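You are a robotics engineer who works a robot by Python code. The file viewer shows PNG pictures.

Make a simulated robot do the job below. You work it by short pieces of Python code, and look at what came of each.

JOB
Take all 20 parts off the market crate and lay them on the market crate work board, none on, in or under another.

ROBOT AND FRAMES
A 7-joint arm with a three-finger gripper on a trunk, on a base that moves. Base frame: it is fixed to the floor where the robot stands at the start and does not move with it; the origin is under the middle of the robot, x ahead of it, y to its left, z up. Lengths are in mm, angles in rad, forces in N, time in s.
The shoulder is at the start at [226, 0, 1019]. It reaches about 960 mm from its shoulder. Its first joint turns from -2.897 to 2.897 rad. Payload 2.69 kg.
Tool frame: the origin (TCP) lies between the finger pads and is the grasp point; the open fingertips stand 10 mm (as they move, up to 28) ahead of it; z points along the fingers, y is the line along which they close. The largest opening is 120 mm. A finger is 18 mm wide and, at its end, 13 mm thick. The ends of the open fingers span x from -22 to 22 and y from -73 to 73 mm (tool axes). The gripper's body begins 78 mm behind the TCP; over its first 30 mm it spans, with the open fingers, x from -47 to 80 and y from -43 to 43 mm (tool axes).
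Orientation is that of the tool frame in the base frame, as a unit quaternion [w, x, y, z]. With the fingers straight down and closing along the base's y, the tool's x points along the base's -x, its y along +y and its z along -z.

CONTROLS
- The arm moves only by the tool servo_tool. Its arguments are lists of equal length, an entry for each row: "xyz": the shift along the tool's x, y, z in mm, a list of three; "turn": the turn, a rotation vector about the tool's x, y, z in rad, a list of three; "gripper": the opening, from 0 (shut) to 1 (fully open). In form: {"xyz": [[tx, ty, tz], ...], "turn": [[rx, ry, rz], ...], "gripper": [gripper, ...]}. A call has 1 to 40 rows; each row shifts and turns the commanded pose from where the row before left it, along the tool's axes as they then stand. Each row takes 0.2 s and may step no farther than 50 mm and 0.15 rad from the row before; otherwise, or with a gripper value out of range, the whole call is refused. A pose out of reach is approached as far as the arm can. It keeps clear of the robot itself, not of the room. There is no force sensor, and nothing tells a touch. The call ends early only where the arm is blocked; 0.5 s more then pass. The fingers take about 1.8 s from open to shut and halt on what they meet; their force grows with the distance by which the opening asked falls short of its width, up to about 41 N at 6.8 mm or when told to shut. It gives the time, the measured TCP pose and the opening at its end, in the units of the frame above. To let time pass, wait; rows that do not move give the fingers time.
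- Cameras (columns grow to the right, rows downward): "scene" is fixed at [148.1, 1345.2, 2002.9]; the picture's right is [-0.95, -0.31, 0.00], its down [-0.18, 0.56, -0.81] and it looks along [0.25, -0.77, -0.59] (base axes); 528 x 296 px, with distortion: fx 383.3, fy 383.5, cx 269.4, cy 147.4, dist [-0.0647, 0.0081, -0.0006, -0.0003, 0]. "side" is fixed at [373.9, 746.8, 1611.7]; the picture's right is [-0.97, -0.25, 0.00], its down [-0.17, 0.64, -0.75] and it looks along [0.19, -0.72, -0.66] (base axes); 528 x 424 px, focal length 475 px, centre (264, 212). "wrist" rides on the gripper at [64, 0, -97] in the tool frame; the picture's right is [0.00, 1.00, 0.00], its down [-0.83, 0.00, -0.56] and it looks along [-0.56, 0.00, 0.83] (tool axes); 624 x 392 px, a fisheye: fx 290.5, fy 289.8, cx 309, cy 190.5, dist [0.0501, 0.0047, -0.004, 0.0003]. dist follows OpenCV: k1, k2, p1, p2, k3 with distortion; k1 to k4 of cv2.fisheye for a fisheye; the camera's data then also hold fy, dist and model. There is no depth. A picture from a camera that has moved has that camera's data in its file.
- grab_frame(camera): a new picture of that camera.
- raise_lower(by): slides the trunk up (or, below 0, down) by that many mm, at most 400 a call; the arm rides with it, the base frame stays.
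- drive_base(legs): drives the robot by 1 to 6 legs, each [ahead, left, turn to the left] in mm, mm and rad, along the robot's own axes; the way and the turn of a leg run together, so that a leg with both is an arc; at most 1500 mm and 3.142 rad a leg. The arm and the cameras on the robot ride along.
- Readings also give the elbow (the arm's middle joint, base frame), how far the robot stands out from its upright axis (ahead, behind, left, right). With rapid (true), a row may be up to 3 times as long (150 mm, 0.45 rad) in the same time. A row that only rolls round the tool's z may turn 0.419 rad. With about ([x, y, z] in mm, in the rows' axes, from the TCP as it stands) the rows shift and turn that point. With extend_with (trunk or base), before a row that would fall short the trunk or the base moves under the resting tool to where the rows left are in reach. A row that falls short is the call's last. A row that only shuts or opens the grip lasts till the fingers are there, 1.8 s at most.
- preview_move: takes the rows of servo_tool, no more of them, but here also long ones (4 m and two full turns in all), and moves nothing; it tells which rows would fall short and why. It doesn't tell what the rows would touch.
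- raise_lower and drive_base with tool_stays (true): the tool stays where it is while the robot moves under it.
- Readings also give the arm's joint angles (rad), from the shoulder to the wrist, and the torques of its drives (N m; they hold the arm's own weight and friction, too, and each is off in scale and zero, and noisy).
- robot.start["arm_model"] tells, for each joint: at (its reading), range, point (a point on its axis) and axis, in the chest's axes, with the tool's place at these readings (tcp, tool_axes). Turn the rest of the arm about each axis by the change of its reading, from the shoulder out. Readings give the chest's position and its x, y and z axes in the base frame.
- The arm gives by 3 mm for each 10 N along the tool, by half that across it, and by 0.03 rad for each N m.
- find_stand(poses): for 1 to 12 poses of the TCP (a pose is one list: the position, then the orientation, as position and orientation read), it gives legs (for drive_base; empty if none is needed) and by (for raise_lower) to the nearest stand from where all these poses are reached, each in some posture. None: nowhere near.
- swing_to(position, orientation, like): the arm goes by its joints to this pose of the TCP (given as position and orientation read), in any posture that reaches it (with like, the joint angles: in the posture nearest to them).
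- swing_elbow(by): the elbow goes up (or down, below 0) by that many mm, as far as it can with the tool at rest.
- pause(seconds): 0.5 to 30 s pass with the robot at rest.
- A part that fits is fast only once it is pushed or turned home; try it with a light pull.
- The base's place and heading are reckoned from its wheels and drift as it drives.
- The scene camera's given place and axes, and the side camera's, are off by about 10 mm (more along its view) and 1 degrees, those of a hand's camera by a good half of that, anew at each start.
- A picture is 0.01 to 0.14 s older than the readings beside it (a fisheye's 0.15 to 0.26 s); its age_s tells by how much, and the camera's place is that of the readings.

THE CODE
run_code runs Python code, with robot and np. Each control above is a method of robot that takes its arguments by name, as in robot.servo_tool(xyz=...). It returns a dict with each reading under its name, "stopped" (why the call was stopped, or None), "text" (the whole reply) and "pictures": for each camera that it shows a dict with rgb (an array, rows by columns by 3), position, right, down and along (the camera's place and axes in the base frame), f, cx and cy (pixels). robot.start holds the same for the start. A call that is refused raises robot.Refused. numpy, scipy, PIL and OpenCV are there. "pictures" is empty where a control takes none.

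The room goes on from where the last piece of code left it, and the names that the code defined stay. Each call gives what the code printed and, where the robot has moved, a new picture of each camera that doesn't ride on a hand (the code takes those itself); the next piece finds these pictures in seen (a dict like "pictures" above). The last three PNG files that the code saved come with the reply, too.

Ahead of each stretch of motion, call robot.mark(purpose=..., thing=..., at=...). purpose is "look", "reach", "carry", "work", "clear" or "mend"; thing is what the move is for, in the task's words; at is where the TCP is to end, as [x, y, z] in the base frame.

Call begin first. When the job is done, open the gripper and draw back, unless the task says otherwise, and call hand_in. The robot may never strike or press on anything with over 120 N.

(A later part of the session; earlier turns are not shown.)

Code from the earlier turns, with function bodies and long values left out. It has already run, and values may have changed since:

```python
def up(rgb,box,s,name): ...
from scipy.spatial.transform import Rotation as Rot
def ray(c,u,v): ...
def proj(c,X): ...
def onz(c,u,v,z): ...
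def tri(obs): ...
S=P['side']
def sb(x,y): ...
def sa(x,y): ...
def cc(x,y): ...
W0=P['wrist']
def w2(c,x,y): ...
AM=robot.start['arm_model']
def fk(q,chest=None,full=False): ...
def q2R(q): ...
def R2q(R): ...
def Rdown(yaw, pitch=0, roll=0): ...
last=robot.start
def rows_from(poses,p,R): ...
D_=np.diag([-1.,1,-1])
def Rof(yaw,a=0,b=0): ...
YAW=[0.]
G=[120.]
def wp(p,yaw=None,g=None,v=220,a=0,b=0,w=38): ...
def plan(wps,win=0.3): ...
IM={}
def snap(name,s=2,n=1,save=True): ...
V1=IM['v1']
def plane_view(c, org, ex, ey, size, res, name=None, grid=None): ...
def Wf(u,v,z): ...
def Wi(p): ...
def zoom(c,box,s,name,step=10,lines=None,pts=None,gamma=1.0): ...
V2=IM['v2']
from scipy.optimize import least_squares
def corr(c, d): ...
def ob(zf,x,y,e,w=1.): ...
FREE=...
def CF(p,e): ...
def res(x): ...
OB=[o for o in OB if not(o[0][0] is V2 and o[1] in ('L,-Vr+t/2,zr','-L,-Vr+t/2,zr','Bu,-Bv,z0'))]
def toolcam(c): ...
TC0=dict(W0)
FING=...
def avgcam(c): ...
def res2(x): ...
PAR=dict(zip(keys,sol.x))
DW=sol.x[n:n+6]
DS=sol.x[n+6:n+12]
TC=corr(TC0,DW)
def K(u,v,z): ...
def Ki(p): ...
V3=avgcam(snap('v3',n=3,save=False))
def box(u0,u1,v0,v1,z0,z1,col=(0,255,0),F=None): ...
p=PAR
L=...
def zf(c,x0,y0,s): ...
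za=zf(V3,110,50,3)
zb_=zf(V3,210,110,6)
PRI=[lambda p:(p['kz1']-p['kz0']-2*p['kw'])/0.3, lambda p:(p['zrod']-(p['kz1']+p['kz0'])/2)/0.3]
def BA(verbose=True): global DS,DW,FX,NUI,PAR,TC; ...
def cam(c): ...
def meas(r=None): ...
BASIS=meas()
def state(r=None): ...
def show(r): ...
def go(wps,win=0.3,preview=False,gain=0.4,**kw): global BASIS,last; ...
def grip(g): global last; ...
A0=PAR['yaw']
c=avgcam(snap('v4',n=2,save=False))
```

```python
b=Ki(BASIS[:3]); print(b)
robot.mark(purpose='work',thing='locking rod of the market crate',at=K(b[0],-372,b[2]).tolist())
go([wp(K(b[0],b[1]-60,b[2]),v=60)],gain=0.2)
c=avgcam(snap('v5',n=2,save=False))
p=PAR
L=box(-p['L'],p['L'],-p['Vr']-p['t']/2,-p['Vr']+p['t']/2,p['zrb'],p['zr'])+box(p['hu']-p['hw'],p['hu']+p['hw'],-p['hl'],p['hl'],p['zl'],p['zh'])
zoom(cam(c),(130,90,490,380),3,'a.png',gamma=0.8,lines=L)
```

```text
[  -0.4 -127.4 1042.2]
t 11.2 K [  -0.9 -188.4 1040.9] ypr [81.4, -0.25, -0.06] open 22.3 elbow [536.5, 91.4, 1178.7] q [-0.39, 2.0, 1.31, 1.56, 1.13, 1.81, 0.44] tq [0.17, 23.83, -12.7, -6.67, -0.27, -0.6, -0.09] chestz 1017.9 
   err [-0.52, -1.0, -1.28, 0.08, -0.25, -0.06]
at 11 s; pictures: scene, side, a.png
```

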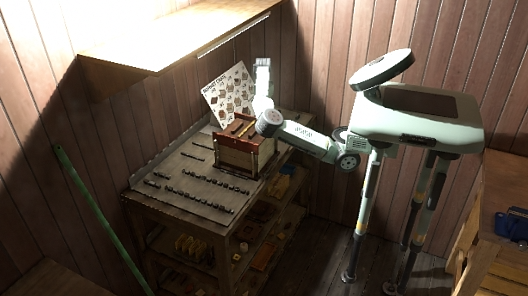

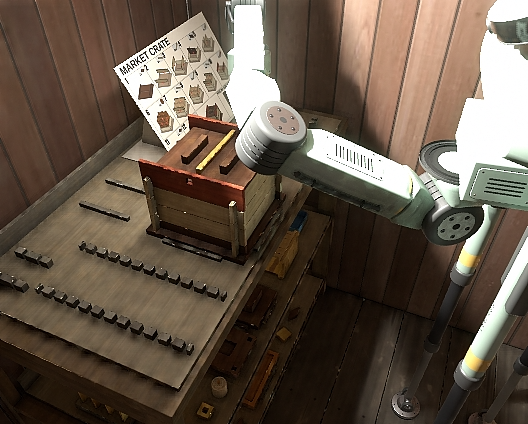

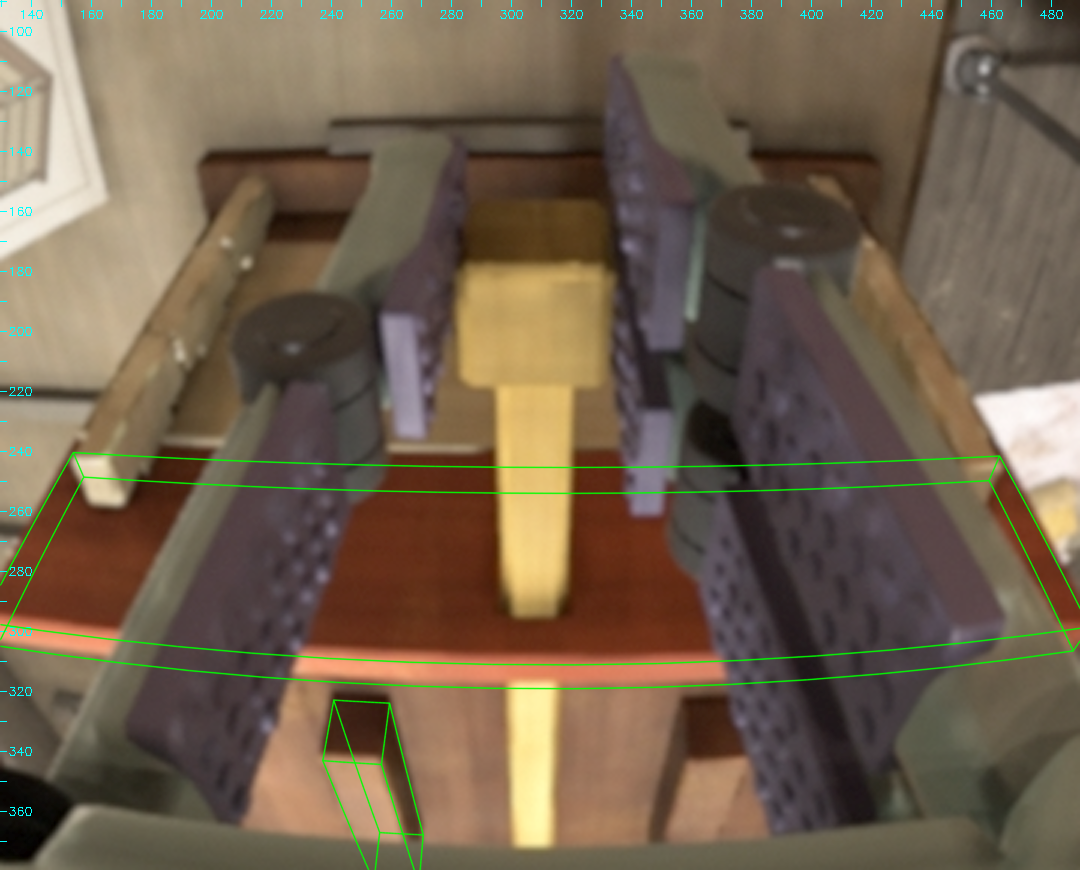

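```python
RNG=np.array(AM['range'])
def jac(q):
    T,R,pts,ax=fk(q,full=True)
    return T,R,pts,np.vstack([np.cross(ax,T-pts).T/300,ax.T])
def sim(q,poses,off=np.zeros(3)):
    q=np.array(q,float); out=[]
    for p,R1 in poses:
        for it in range(12):
            T,R,pts,J=jac(q)
            e=np.r_[(p-off-T)/300,Rot.from_matrix(R1@R.T).as_rotvec()]
            if np.linalg.norm(e)<1e-4: break
            e*=min(1,0.05/np.linalg.norm(e))
            dq=np.linalg.pinv(J,1e-3)@e
            hit=(q+dq>RNG[:,1])|(q+dq<RNG[:,0])
            if hit.any():
                J=J.copy();J[:,hit]=0; dq=np.linalg.pinv(J,1e-3)@e
            q=np.clip(q+dq,RNG[:,0],RNG[:,1])
        out.append((q.copy(),pts[3].copy(),np.linalg.norm(e[:3])*300))
    return out
def simgo(wps,q=None,every=3):
    s,o=plan(wps); q=last['joint angles'] if q is None else q
    r=sim(q,[(x[:3],Rof(*x[3:6])) for x in o])
    for i in list(range(0,len(o)-1,every))+[len(o)-1]: print(Ki(o[i][:3]),'elbowK',Ki(r[i][1]),np.round(r[i][0],2).tolist(),round(r[i][2],1))
    return r[-1][0]
# check against what the arm did
def lin(a,b,n=20): return [np.array(a)+(np.array(b)-np.array(a))*t for t in np.linspace(0,1,n)]
r=sim([-0.01,2.08,1.17,1.38,1.09,2.0,1.7],[(x[:3],Rof(x[3])) for x in lin([560,-350,1140,-8.5],[662,-251,1110,81.4])+lin([662,-251,1110,81.4],[677,-175,1084,81.4])+lin([677,-175,1084,81.4],[676,-170,1042,81.4])])
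for i in (19,39,59): print(np.round(r[i][0],2).tolist(),r[i][1])
print(fk(last['joint angles'])[0],last['position'])
b=Ki(BASIS[:3])
simgo([wp(K(b[0],-378,b[2]),v=100),wp(K(-122,-471,950),A0),wp(K(-122,-471,885),A0)])
z1=zoom(V1,(170,60,250,185),8,'a.png',gamma=0.8)
z0=zoom(W0,(215,255,290,350),10,'b.png',gamma=0.8)
```

```text
[-0.31, 2.16, 1.35, 1.38, 1.0, 1.86, 0.5] [ 516.6   57.8 1225.4]
[-0.53, 2.11, 1.3, 1.52, 1.03, 1.83, 0.58] [ 506.   124.4 1209.9]
[-0.57, 2.05, 1.33, 1.63, 1.06, 1.76, 0.55] [ 509.7  140.  1193. ]
[ 668.2 -229.4 1040. ] [667.4, -229.2, 1040.9]
[  -0.5 -194.1 1041.9] elbowK [-176.2  105.5 1176.7] [-0.38, 2.0, 1.31, 1.56, 1.13, 1.81, 0.44] 0.0
[  -0.5 -250.5 1041.9] elbowK [-160.7   58.8 1179.8] [-0.23, 2.02, 1.36, 1.47, 1.14, 1.8, 0.38] 0.0
[  -0.5 -308.9 1041.9] elbowK [-150.5    5.6 1180.2] [-0.06, 2.02, 1.42, 1.35, 1.15, 1.8, 0.35] 0.0
[  -0.8 -367.1 1041.8] elbowK [-148.   -52.  1177.4] [0.11, 2.02, 1.47, 1.2, 1.18, 1.81, 0.34] 0.0
[ -25.  -396.8 1023.4] elbowK [-144.   -68.  1165.7] [0.16, 1.98, 1.46, 1.24, 1.21, 1.8, 0.57] 0.0
[ -55.  -419.7 1000.7] elbowK [-139.1  -78.2 1151.2] [0.19, 1.94, 1.44, 1.32, 1.24, 1.78, 0.85] 0.0
[ -84.9 -442.6  978.1] elbowK [-135.8  -92.9 1135.8] [0.24, 1.89, 1.43, 1.39, 1.28, 1.76, 1.14] 0.0
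[-114.8 -465.5  955.3] elbowK [-134.6 -111.2 1120. ] [0.29, 1.84, 1.43, 1.43, 1.31, 1.74, 1.44] 0.0
[-122. -471.  885.] elbowK [-125.9 -110.9 1085.1] [0.28, 1.75, 1.5, 1.51, 1.39, 1.65, 1.48] 0.0
at 11 s; pictures: a.png, b.png
```

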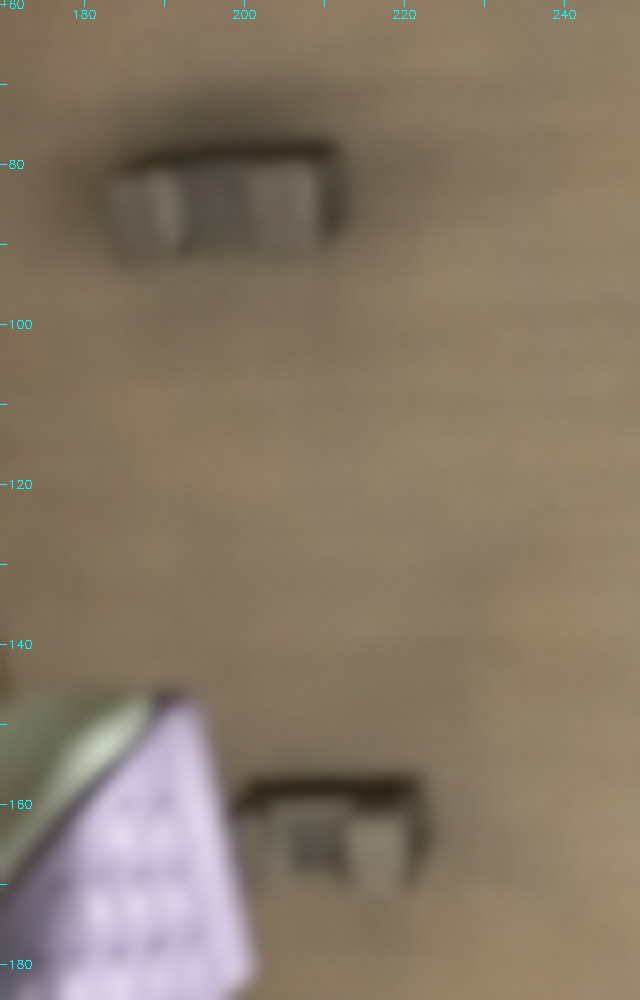

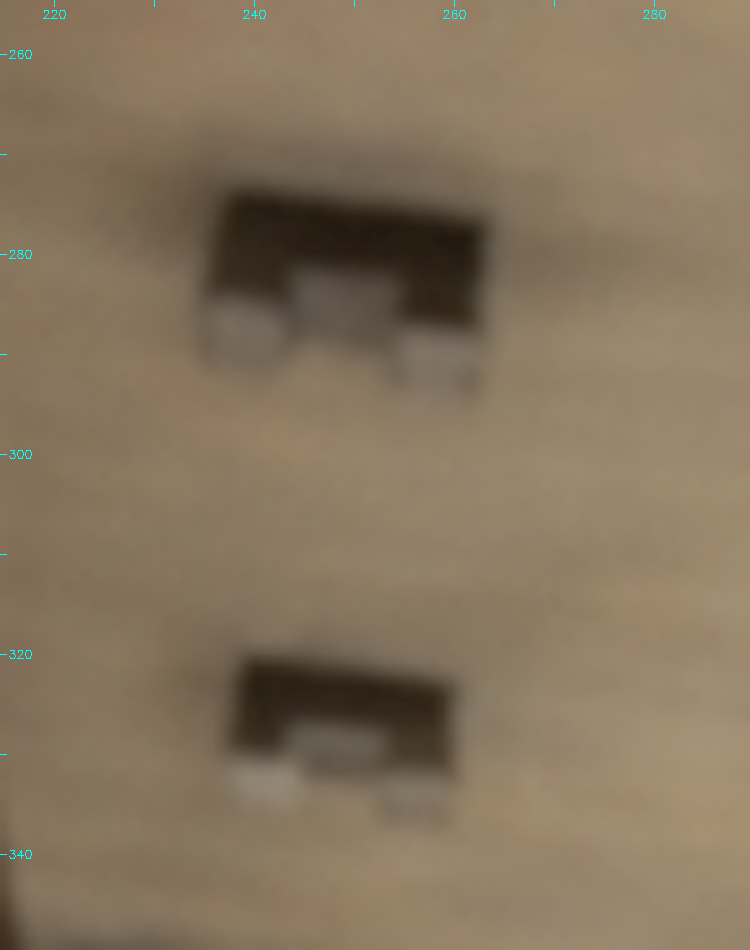

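```python
b=Ki(BASIS[:3])
go([wp(K(b[0],-378,b[2]),v=110)],gain=0.2)
robot.mark(purpose='carry',thing='locking rod of the market crate',at=K(-122,-471,890).tolist())
go([wp(K(-122,-471,1000),A0)])
def elbow(by):
    global last
    last=robot.swing_elbow(by=by); show(last)
elbow(70)
V6=avgcam(snap('v6',n=3,save=True))
```

```text
t 13.9 K [   1.2 -377.5 1041.2] ypr [81.24, -0.09, -0.07] open 22.3 elbow [539.1, -86.6, 1174.0] q [0.16, 2.02, 1.49, 1.16, 1.19, 1.82, 0.35] tq [0.15, 29.54, -11.63, -5.71, -0.08, -0.55, -0.14] chestz 1017.9 
   err [1.75, 0.48, -0.72, -0.09, -0.09, -0.07]
t 17.1 K [-121.7 -472.   998.5] ypr [-8.49, 0.01, 0.11] open 22.3 elbow [537.7, -142.0, 1140.8] q [0.33, 1.89, 1.38, 1.36, 1.29, 1.81, 1.54] tq [0.47, 29.45, -12.73, -4.64, -0.16, -0.45, -0.03] chestz 1017.9 
   err [0.34, -0.99, -1.5, 0.25, 0.01, 0.11]
t 18.1 K [-121.9 -471.8  999. ] ypr [-8.49, 0.0, 0.0] open 22.3 elbow [508.4, -129.9, 1209.0] q [0.32, 2.13, 1.68, 1.36, 1.0, 1.59, 1.64] tq [0.42, 26.44, -11.85, -8.23, -0.09, -0.61, -0.08] chestz 1019.4
at 18 s; pictures: scene, side, v6.png
```

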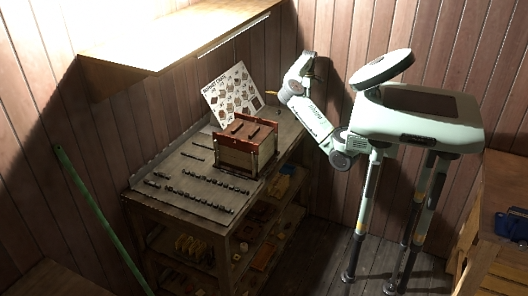

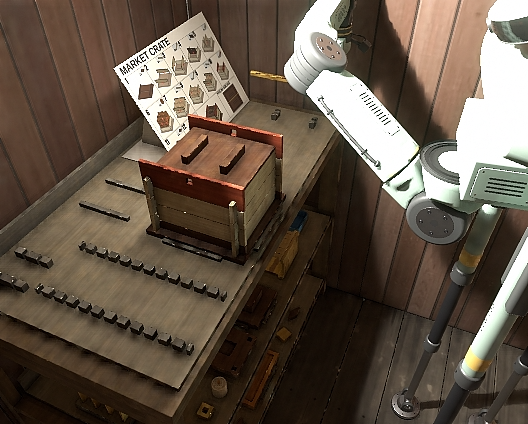

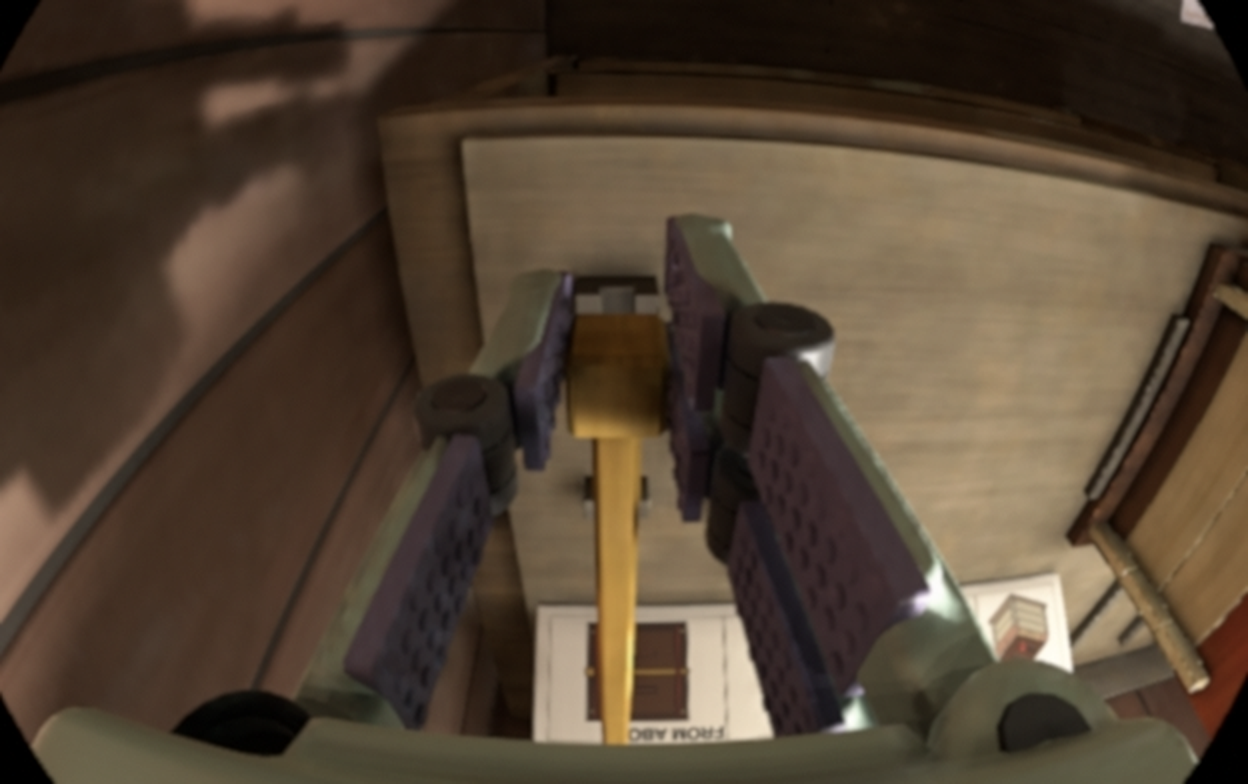

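```python
z6=zoom(V6,(270,125,350,270),8,'a.png',gamma=0.7)
FREE[0].append(w2(V6,463,139)); FREE[1].append(w2(V6,379,118)); FREE[2].append(w2(V6,536,605)); FREE[4].append(w2(V6,1058,574))
FREE[3]=[z0(347,670),z1(330,778),w2(V6,616.5,478)]   # far rest, front bottom middle
FREE.append([z0(362,203),z1(230,148),w2(V6,616,278)]) # near rest, front bottom middle
FREE.append([z0(348,272),z1(215,172),w2(V6,618,287.5)]) # near rest, slot floor front middle
ob(lambda x,y:w2(V6,x,y),1219,247,'-Bu,-Bv,zb',0.6); ob(lambda x,y:w2(V6,x,y),1076,544,'Bu,-Bv,zb',0.6)
BA()
c=cam(V6)
for uv,z in [((616.5,478),850),((616,278),850),((618,287.5),862),((618,315),971-11),((617,740),976),((618,440),976)]: print(uv,Ki(onz(*w2(c,*uv),z)))
print(Ki(BASIS[:3]))
zs2=zoom(seen['side'],(240,55,350,140),10,'b.png',gamma=0.7)
```

```text
{'cx': (697.1, 0.8), 'cy': (-43.2, 1.3), 'yaw': (-8.8, 0.2), 'L': (118.2, 0.6), 'Vr': (97.9, 0.6), 't': (8.8, 0.3), 'zr': (1041.1, 0.9), 'hu': (44.8, 0.2), 'hw': (7.4, 0.1), 'hl': (44.8, 0.3), 'zh': (1034.8, 0.9), 'zl': (1016.8, 1.0), 'Ug': (98.4, 0.5), 'Lg': (116.1, 0.8), 'zg': (1005.3, 1.0), 'Bu': (121.9, 0.6), 'Bv': (122.1, 0.8), 'zb': (860.2, 1.5), 'z0': (852.5, 2.3), 'kw': (11.3, 0.1), 'kv0': (-125.8, 1.0), 'kv1': (-104.2, 1.0), 'kz1': (1035.2, 1.3), 'kz0': (1013.1, 1.4), 'ku': (0.3, 0.2), 'zt0': (888.6, 1.7), 'zrb': (986.6, 1.3), 'tip': (126.0, 1.7), 'zrod': (1024.2, 1.4)}
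DW [0.93, 2.93, 6.03, 0.61, -0.3, 0.14] DS [-2.56, -1.74, 10.34, -0.15, -0.17, -0.09] rms 0.9206499071268031
  nu [-0.69, 0.81, 0.06, -0.02, -0.12, 0.05]
  nu [0.04, -0.69, -0.47, 0.07, 0.05, -0.08]
  nu [0.26, -0.7, 0.02, 0.18, -0.05, -0.04]
  nu [-0.05, 0.19, 0.31, -0.05, -0.02, 0.1]
  nu [-0.07, 0.13, -0.1, -0.03, 0.0, -0.02]
  out 9 -hu+hw,-hl,zh [2.2 0.5]
[[-141.  -535.1  849.7]
 [-151.8 -575.6  839.1]
 [ 165.8 -528.9  852.7]
 [  41.9 -472.4  850.9]
 [ 165.5 -106.8  855. ]
 [ -78.4 -472.3  851.9]
 [ -77.6 -471.6  862.1]]
(616.5, 478) [  43.6 -472.2  850. ]
(616, 278) [ -77.1 -472.2  850. ]
(618, 287.5) [ -77.7 -471.3  862. ]
(618, 315) [-113.4 -471.   960. ]
(617, 740) [ 106.2 -471.5  976. ]
(618, 440) [ -85.9 -471.   976. ]
[-121.3 -471.6  999.4]
at 18 s; pictures: a.png, b.png
```

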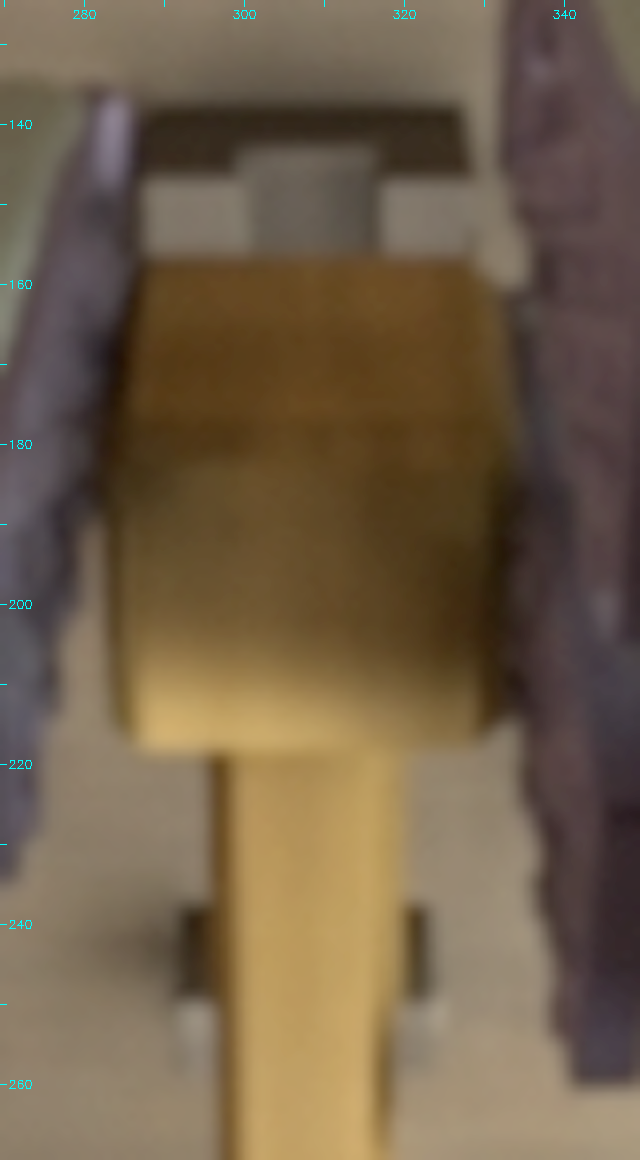

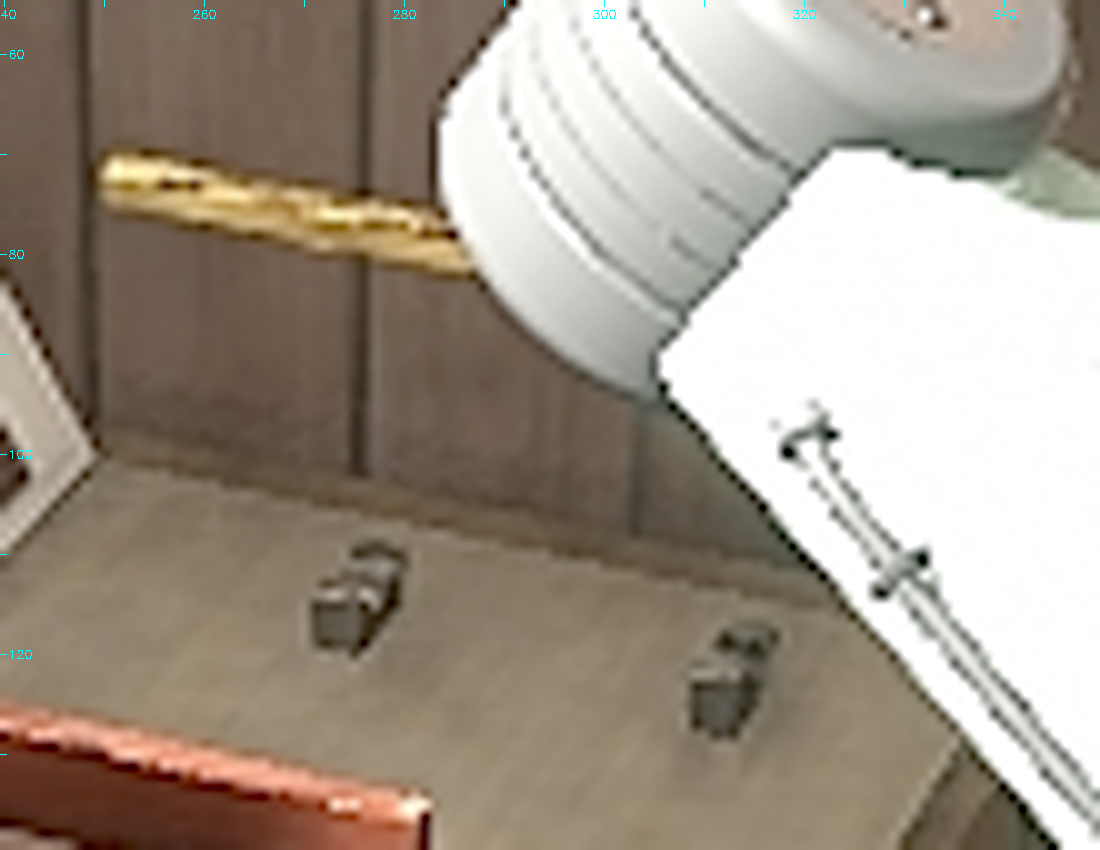

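```python
def onv(c,u_,v_,v):
    o,d=ray(c,u_,v_); a=Ki(o); b=Ki(o+d)-a; return a+b*(v-a[1])/b[1]
def onu(c,u_,v_,u):
    o,d=ray(c,u_,v_); a=Ki(o); b=Ki(o+d)-a; return a+b*(u-a[0])/b[0]
tipK=onv(cam(S),250,72.6,-471.5); print('tip',tipK,onv(cam(S),285,78.3,-471.5))
for uv in [(895,92),(998,95),(892,226),(990,213)]: print('foot',onz(*w2(cam(V2),*uv),20))
assert abs(tipK[2]-981)<7
A0=PAR['yaw']
b=Ki(BASIS[:3])
go([wp(K(-117,b[1]-0.6,915),v=150),wp(K(-117,b[1]-0.6,885),v=45)],gain=0.2)
c=avgcam(snap('v7',n=2,save=False))
zoom(c,(230,110,390,380),4,'a.png',gamma=0.7)
```

```text
tip [ 134.5 -471.5  977.6] [  23.1 -471.5  981.3]
foot [ 112.  -158.4   20. ]
foot [-140.5 -149.4   20. ]
foot [114.1 137.8  20. ]
foot [-142.1  124.    20. ]
t 20.1 K [-118.3 -471.2  885.9] ypr [-8.6, -0.24, -0.1] open 22.3 elbow [545.2, -131.0, 1122.2] q [0.29, 1.87, 1.63, 1.5, 1.27, 1.54, 1.52] tq [1.22, 25.08, -11.58, -5.55, -0.37, -0.71, -0.02] chestz 1019.0 
   err [-1.29, 0.95, 0.9, 0.04, -0.24, -0.1]
at 20 s; pictures: scene, side, a.png
```

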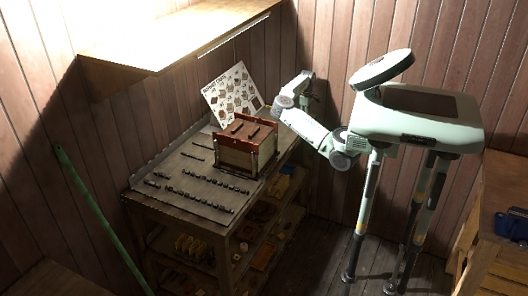

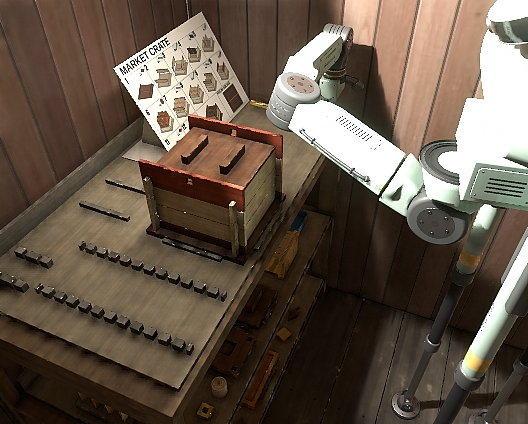

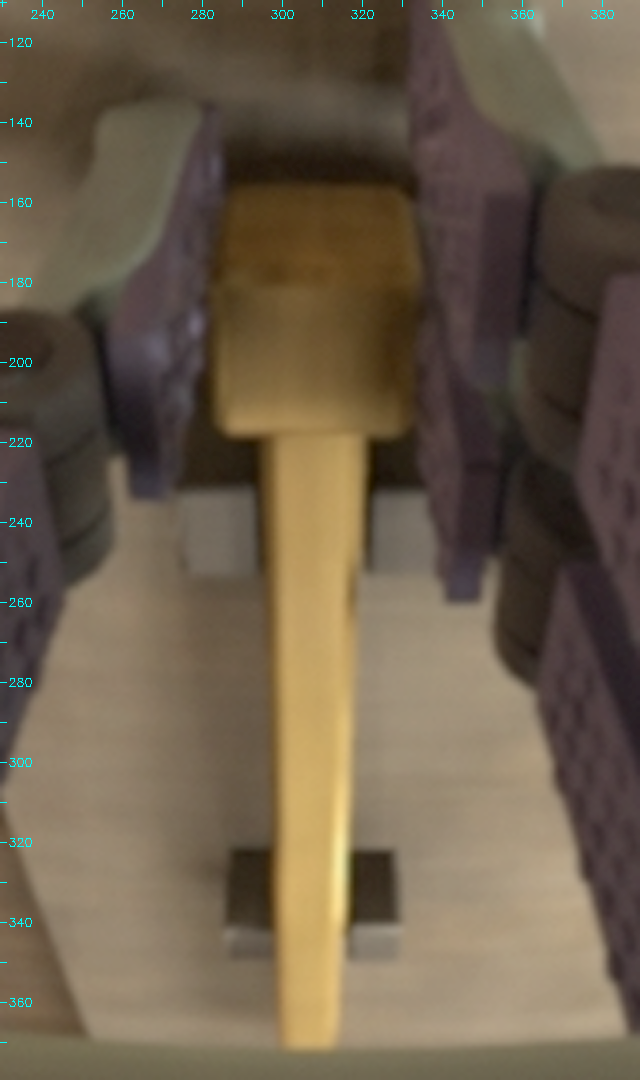

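```python
b=Ki(BASIS[:3])
robot.mark(purpose='clear',thing='locking rod of the market crate',at=K(b[0],b[1],930).tolist())
grip(38)
robot.mark(purpose='reach',thing='lid of the market crate',at=K(0,0,1035).tolist())
go([wp(K(b[0],b[1],935),v=150),wp(K(-80,-330,1085),A0+35,80),wp(K(0,-130,1100),A0+75,120),wp(K(0,0,1085),A0+90,120)],win=0.4)
V8=avgcam(snap('v8',n=3,save=False))
p=PAR
L=box(-p['L'],p['L'],-p['Vr']-p['t']/2,-p['Vr']+p['t']/2,p['zr'],p['zr'])+box(-p['L'],p['L'],p['Vr']-p['t']/2,p['Vr']+p['t']/2,p['zr'],p['zr'])+box(p['hu']-p['hw'],p['hu']+p['hw'],-p['hl'],p['hl'],p['zl'],p['zh'])+box(-p['hu']-p['hw'],-p['hu']+p['hw'],-p['hl'],p['hl'],p['zl'],p['zh'])
zoom(cam(V8),(0,0,624,392),2,'a.png',lines=L,gamma=0.8)
```

```text
t 20.9 K [-117.3 -470.9  884.3] ypr [-8.49, 0.22, -0.13] open 38.2 elbow [549.1, -130.5, 1120.5] q [0.28, 1.87, 1.63, 1.5, 1.27, 1.53, 1.52] tq [0.09, 27.52, -13.53, -6.39, -0.17, -0.46, 0.01] chestz 1018.9 
t 24.7 K [   1.5    0.3 1085.6] ypr [80.92, 0.41, 0.05] open 120.0 elbow [466.4, 206.5, 1197.7] q [-0.81, 2.05, 1.24, 1.56, 1.06, 1.87, 0.82] tq [0.51, 23.43, -11.48, -7.28, -0.18, -0.4, -0.05] chestz 1019.7 
   err [1.49, 0.33, 0.6, -0.26, 0.41, 0.05]
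at 25 s; pictures: scene, side, a.png
```

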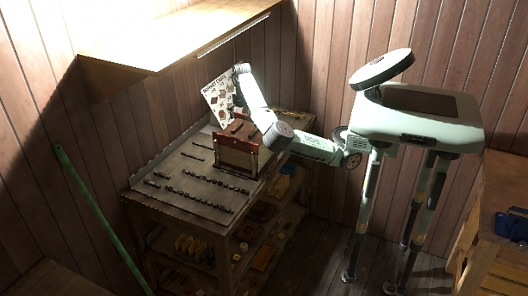

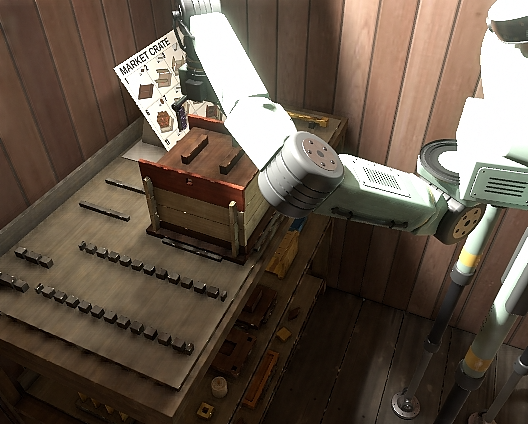

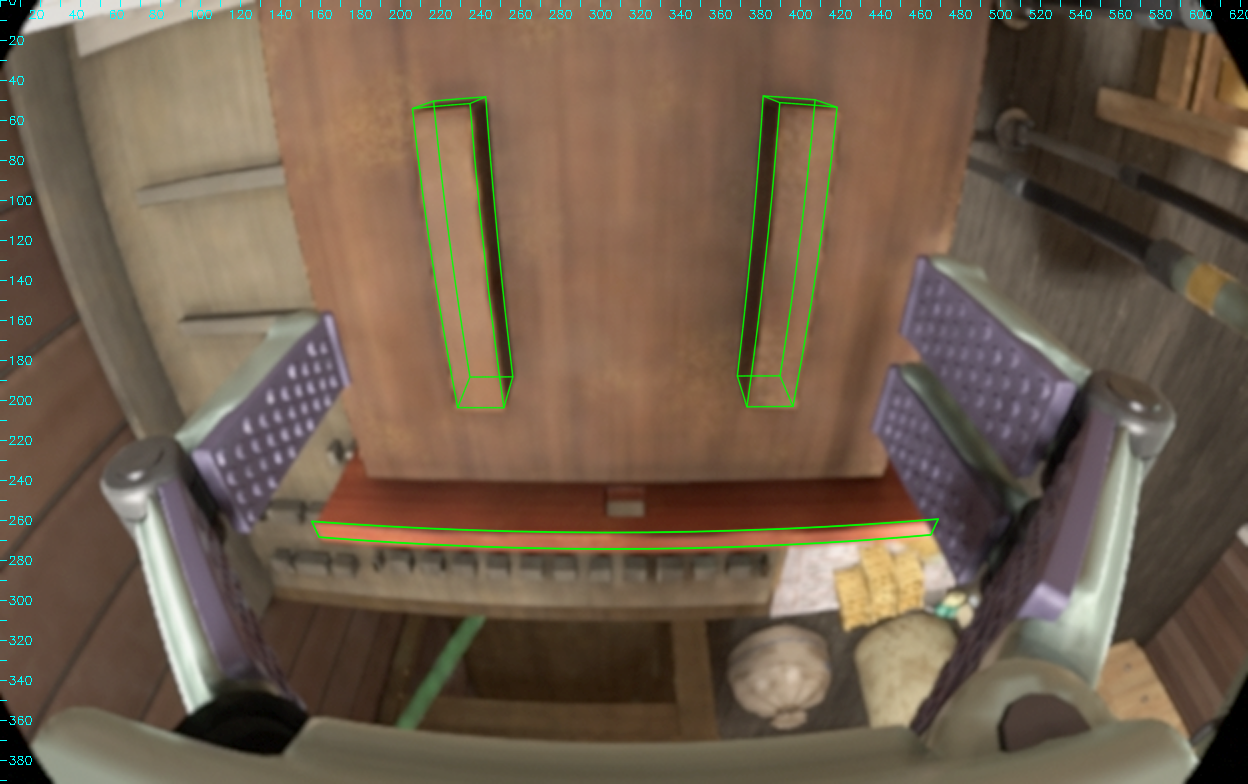

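```python
c=cam(V8)
for uv in [(775,612),(785,548),(835,570),(925,612),(950,610),(940,550),(780,630),(900,615)]: print('floor',onz(*w2(c,*uv),0))
for uv in [(138,198),(280,175),(180,326),(310,318)]: print('rail',Ki(onz(*w2(c,*uv),860)))
for uv in [(40,50),(100,300),(170,420),(262,590)]: print('back',Ki(onz(*w2(c,*uv),850)))
cs=cam(S)
for uv in [(240,610),(388,654),(318,541),(430,572)]: print('railS',Ki(onz(cs,*sa(*uv)[1:],860)))
for uv in [(366,470),(423,425),(428,428)]: print('foot',Ki(onz(cs,*sa(*uv)[1:],852)))
print('shoulder',Ki([226,0,1019]))
def prev_shift(wps,d):
    s=state(); poses=[]
    for w in wps: poses.append((w['p']-np.array([*d,0]),Rof(w['yaw']),60))
    print(robot.preview_move(**rows_from(poses,s[:3],Rof(*s[3:6])))['text'])
d=(175,75)
for name,wps in dict(lid=[wp(K(260,44,1090),A0+90),wp(K(260,44,890),A0+90)],div=[wp(K(315,330,1040),A0+90),wp(K(315,330,940),A0+90)],near=[wp(K(-98,0,1090),A0+90),wp(K(-115,280,1090),A0+90),wp(K(-115,280,900),A0+90)],jar=[wp(K(0,-300,1090),A0+90),wp(K(80,-370,920),A0+90)]).items():
    print(name); prev_shift(wps,d)
```

```text
floor [ 420.1 1694.8    0. ]
floor [ 396.9 1341.8    0. ]
floor [ 219.1 1499.5    0. ]
floor [-191.6 1885.4    0. ]
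floor [-308.  1913.2    0. ]
floor [-165.7 1499.3    0. ]
floor [ 397.2 1822.1    0. ]
floor [ -82.1 1868.1    0. ]
rail [324.5  -0.4 860. ]
rail [204.3  -0.2 860. ]
rail [323.4  97.8 860. ]
rail [207.2  96.5 860. ]
back [ 402.2 -121.2  850. ]
back [413.1  75.3 850. ]
back [389.4 191.7 850. ]
back [390.5 420.9 850. ]
railS [321.4 106.7 860. ]
railS [181.1 102.6 860. ]
railS [320.5   8.1 860. ]
railS [209.2   5.  860. ]
foot [ 354.7 -103.3  852. ]
foot [ 349.8 -186.4  852. ]
foot [ 342.5 -184.   852. ]
shoulder [-472.1  -29.6 1019. ]
lid
every row is in reach
div
every row is in reach
near
every row is in reach
jar
every row is in reach
at 25 s; pictures: scene, side
```

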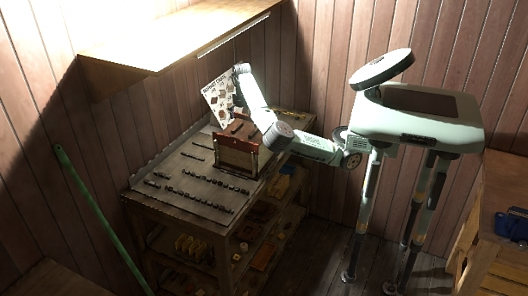

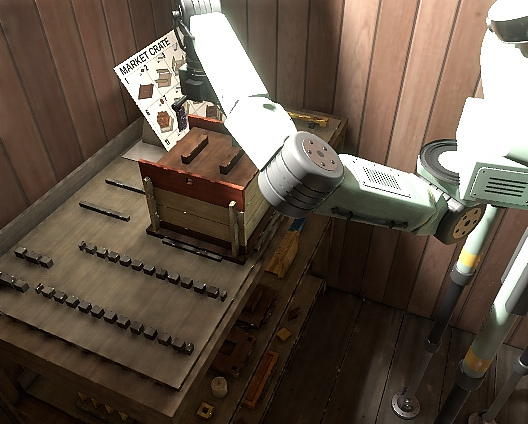

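```python
go([wp(K(0,0,1050),A0+90,v=110),wp(K(0,0,1036.5),v=60)])
grip(97)
robot.mark(purpose='carry',thing='lid of the market crate',at=K(252,49,889).tolist())
b=Ki(BASIS[:3])
go([wp(K(b[0],b[1],1050),v=40),wp(K(b[0],b[1],1086),v=80)])
c=avgcam(snap('v9',n=2,save=True))
```

```text
t 26.0 K [   1.    -0.7 1035.2] ypr [81.08, -0.22, 0.26] open 120.0 elbow [469.4, 218.9, 1177.5] q [-0.83, 1.99, 1.29, 1.66, 1.11, 1.8, 0.79] tq [0.15, 22.73, -12.57, -6.71, -0.17, -0.61, 0.0] chestz 1019.6 
   err [1.03, -0.65, -1.3, -0.1, -0.22, 0.26]
t 27.0 K [   0.9   -0.6 1035.3] ypr [81.08, -0.22, 0.26] open 106.2 elbow [469.4, 218.9, 1177.5] q [-0.84, 1.99, 1.28, 1.66, 1.11, 1.8, 0.79] tq [0.94, 22.6, -11.89, -7.5, -0.19, -0.62, 0.0] chestz 1019.7 
t 28.5 K [   0.2   -0.2 1085.3] ypr [81.08, -0.22, 0.26] open 106.2 elbow [468.7, 203.6, 1196.8] q [-0.81, 2.05, 1.24, 1.56, 1.07, 1.88, 0.82] tq [0.6, 23.57, -12.63, -7.8, -0.21, -0.5, -0.1] chestz 1019.6 
   err [-0.26, 0.08, -0.7, -0.06, -0.22, 0.26]
at 29 s; pictures: scene, side, v9.png
```

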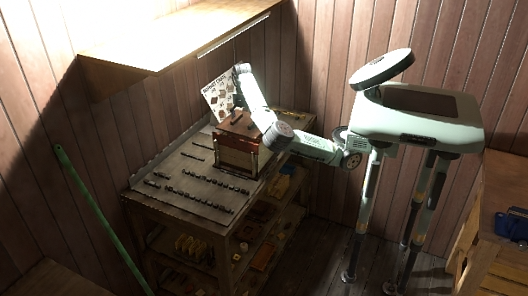

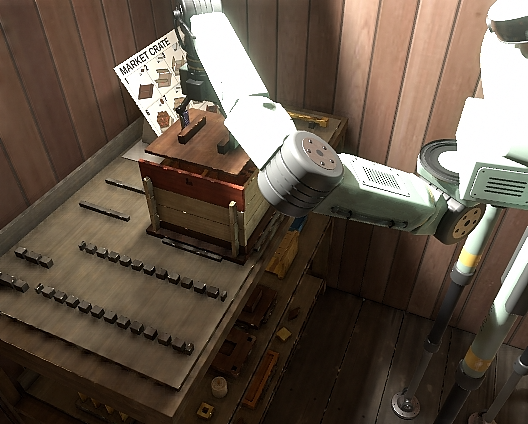

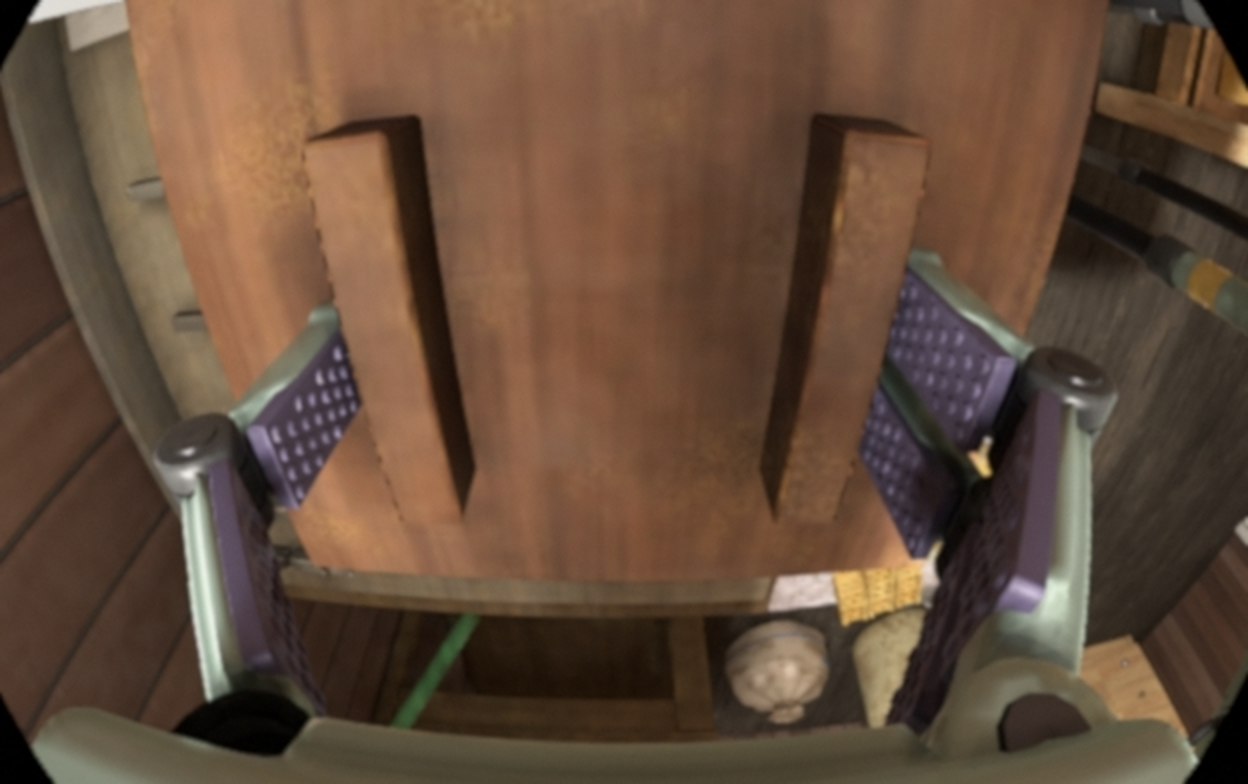

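```python
V9=IM['v9']
for uv,s in [((307,143),-1),((928,140),1),((402,520),-1),((835,520),1)]:
    o_,d=ray(TC,*w2(V9,*uv)[1:]); print(o_+d*(s*53.1-o_[1])/d[1])
zoom(seen['side'],(125,90,290,230),7,'a.png',gamma=0.7)
zoom(S,(65,165,165,235),10,'b.png',gamma=0.7)
zoom(V8,(55,70,165,180),9,'c.png',gamma=0.8)
```

```text
[ 45.8 -53.1   1.7]
[45.9 53.1  0.8]
[-43.5 -53.1   0.7]
[-43.5  53.1   0.5]
at 29 s; pictures: a.png, b.png, c.png
```

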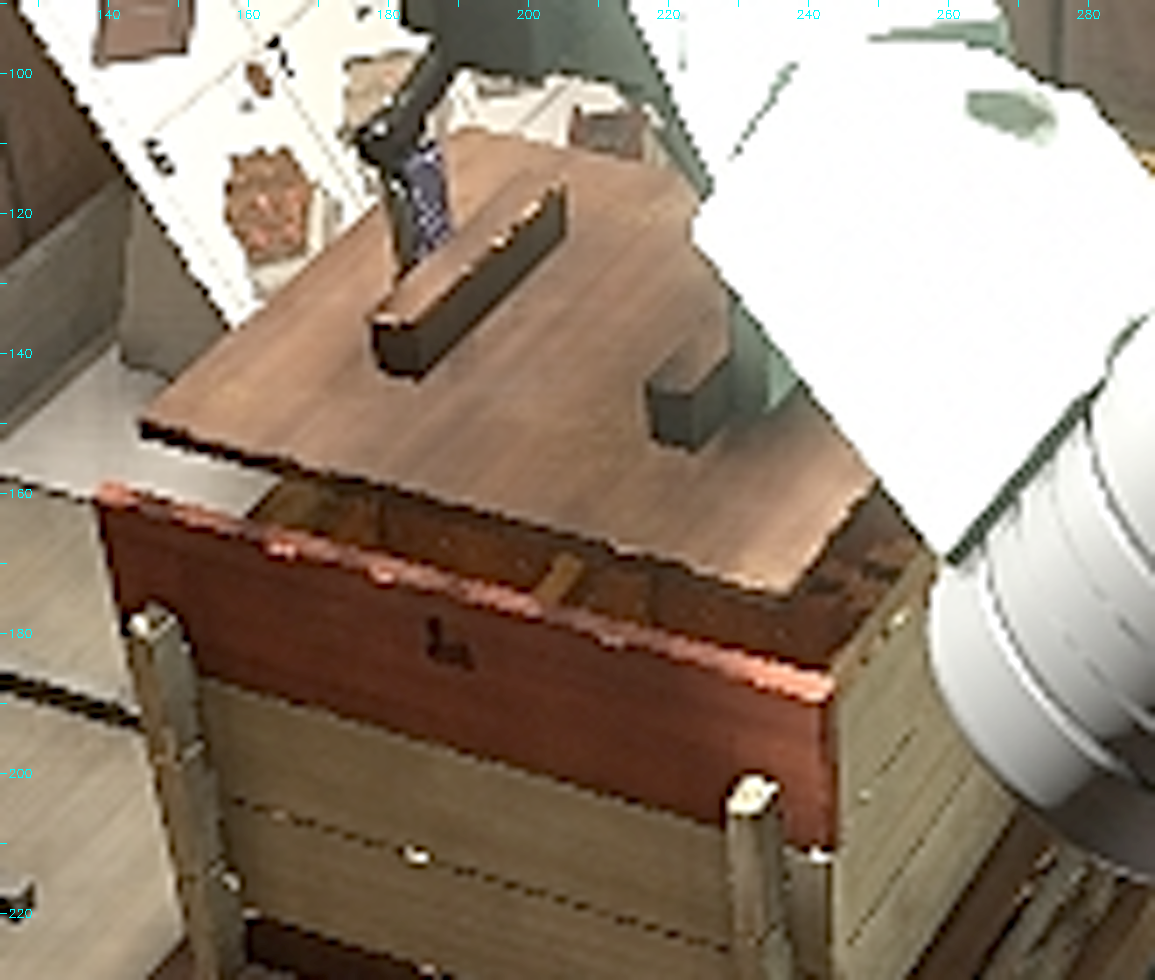

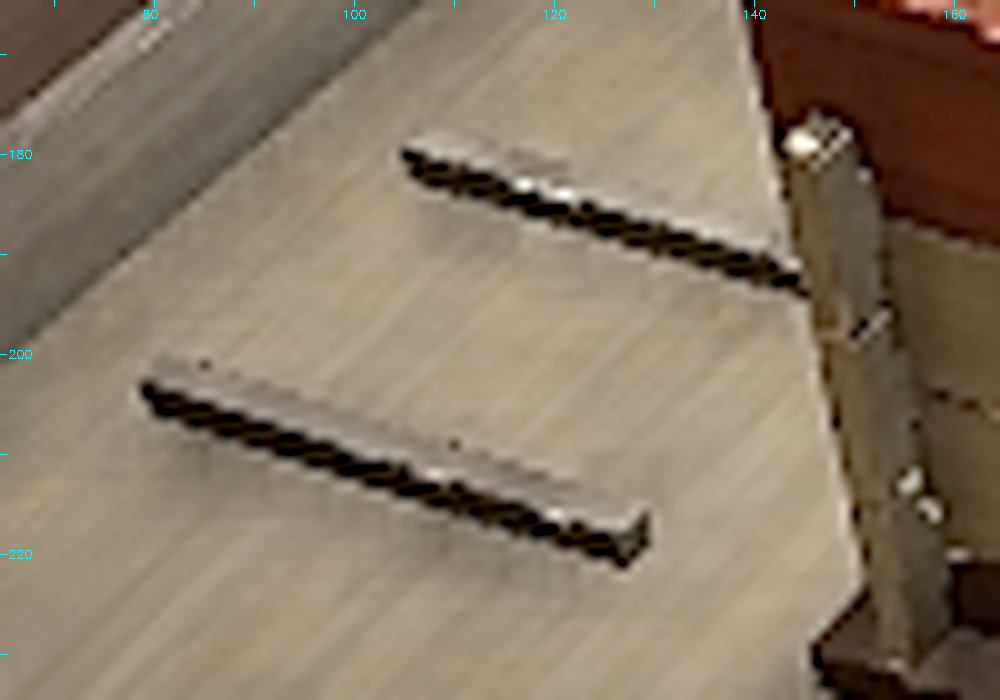

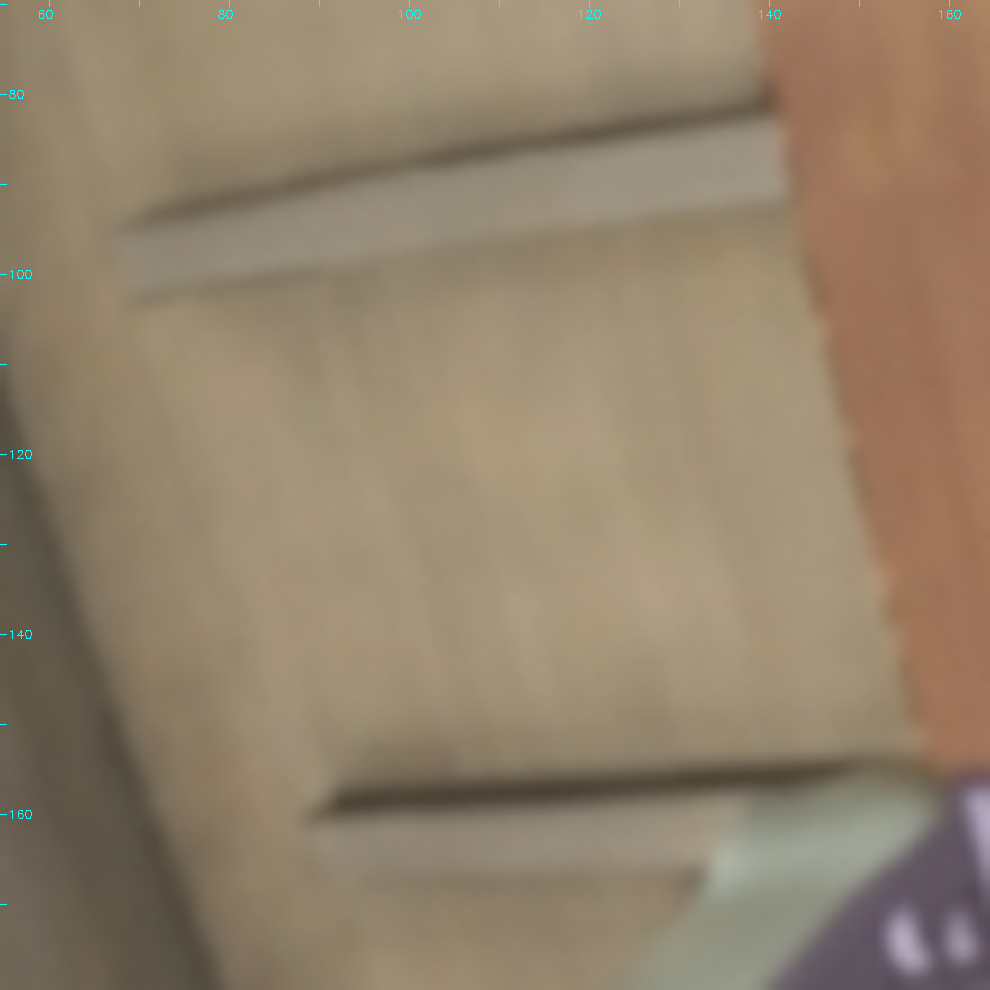

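```python
print(last['robot x, y, heading'])
last=robot.drive_base(legs=[[175,75,0]]); show(last); print(last['text'])
BASIS=meas()
V10=avgcam(snap('v10',n=2,save=True))
```

```text
[1.6, -0.4, 0.001]
t 30.4 K [ 162.2   99.3 1084.3] ypr [80.99, 0.25, 0.06] open 106.2 elbow [638.3, 278.1, 1196.2] q [-0.81, 2.05, 1.23, 1.56, 1.07, 1.87, 0.82] tq [0.48, 23.09, -13.12, -8.32, -0.32, -0.54, -0.02] chestz 1021.0 
t: 30.4
position: [872.6, 30.0, 1084.3]
orientation: [-0.002, -0.649, 0.76, -0.001]
opening: 106.2
joint angles: [-0.813, 2.053, 1.234, 1.56, 1.066, 1.873, 0.819]
joint torques: [0.48, 23.09, -13.12, -8.32, -0.32, -0.54, -0.02]
elbow: [638.3, 278.1, 1196.2]
trunk travel left (down, up): [-597.0, 16.0]
robot x, y, heading: [172.7, 76.6, -0.004]
stands out: [773.0, 306.0, 306.0, 306.0]
chest position: [299.2, 73.0, 1021.0]
chest axes: [[1.0, -0.0002, -0.0003], [0.0002, 1.0, -0.0001], [0.0003, 0.0001, 1.0]]
at 30 s; pictures: scene, side, v10.png
```

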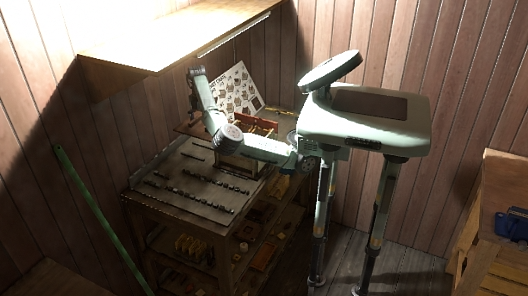

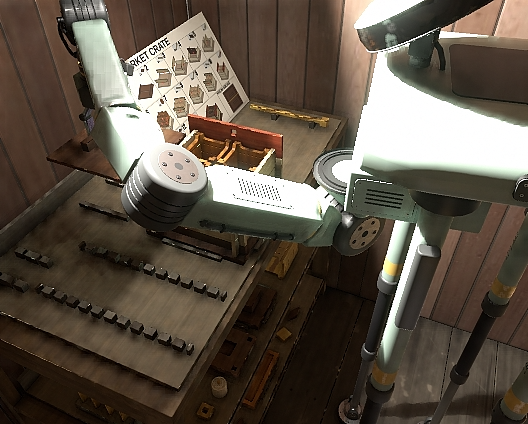

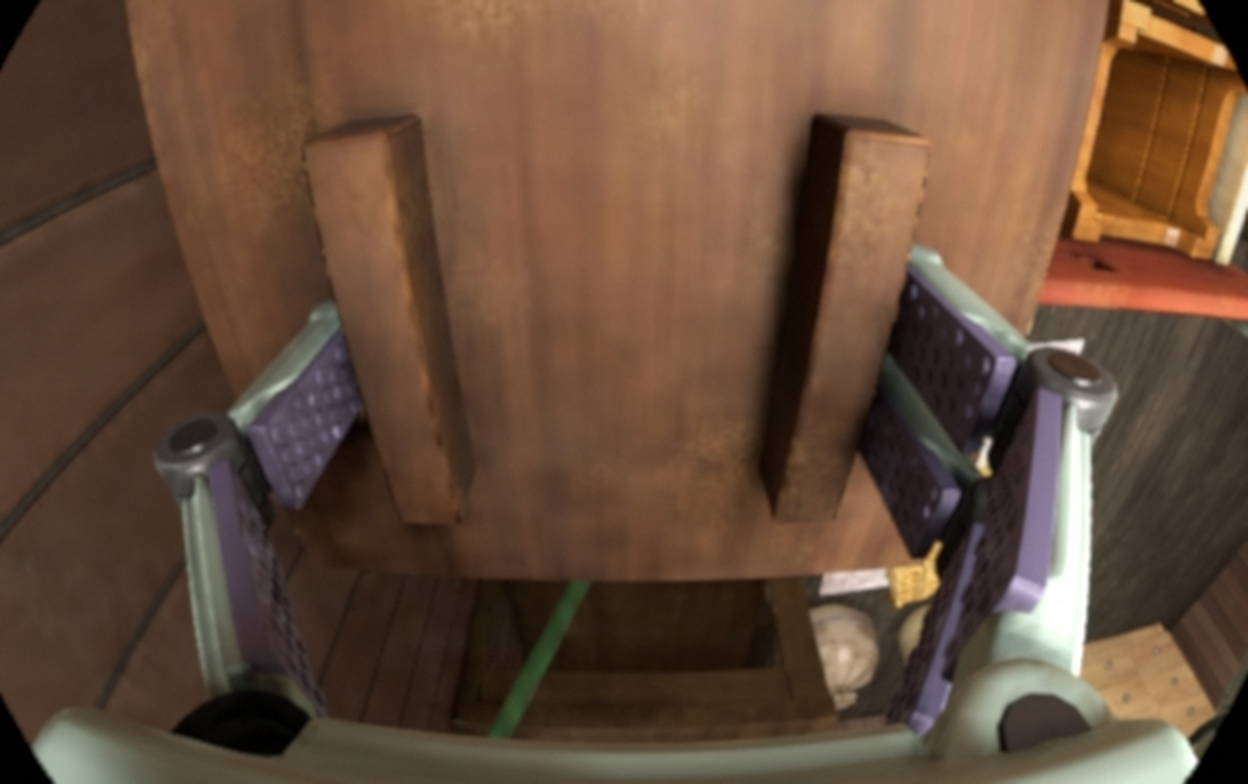

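```python
p=PAR
L=box(-p['L'],p['L'],p['Vr']-p['t']/2,p['Vr']+p['t']/2,p['zrb'],p['zr'])+box(-6,6,93.5,93.5,1018,1030)
zoom(cam(V10),(490,0,624,190),6,'a.png',lines=L,gamma=0.8)
L=box(162.2-103,162.2+103,99.3-93,99.3+93,1084.3-19,1084.3-19)
sd_=dict(cam(S)); sd_['rgb']=seen['side']['rgb']
zoom(sd_,(30,100,300,270),4,'b.png',lines=L,gamma=0.7)
simgo([wp(K(252,49,1080)),wp(K(252,49,890))])
```

```text
[ 173.2   93.1 1083.8] elbowK [ -97.   300.8 1196.8] [-0.77, 2.05, 1.26, 1.52, 1.08, 1.87, 0.83] 0.0
[ 251.2   49.5 1055.5] elbowK [ -36.2  239.7 1180.9] [-0.51, 2.02, 1.41, 1.25, 1.18, 1.84, 0.89] 0.0
[252.   49.  936.8] elbowK [ -31.2  269.9 1128.5] [-0.57, 1.87, 1.51, 1.46, 1.28, 1.66, 0.82] 0.0
[252.  49. 890.] elbowK [ -28.6  276.6 1106.9] [-0.58, 1.81, 1.56, 1.5, 1.33, 1.6, 0.8] 0.0
at 30 s; pictures: a.png, b.png
```

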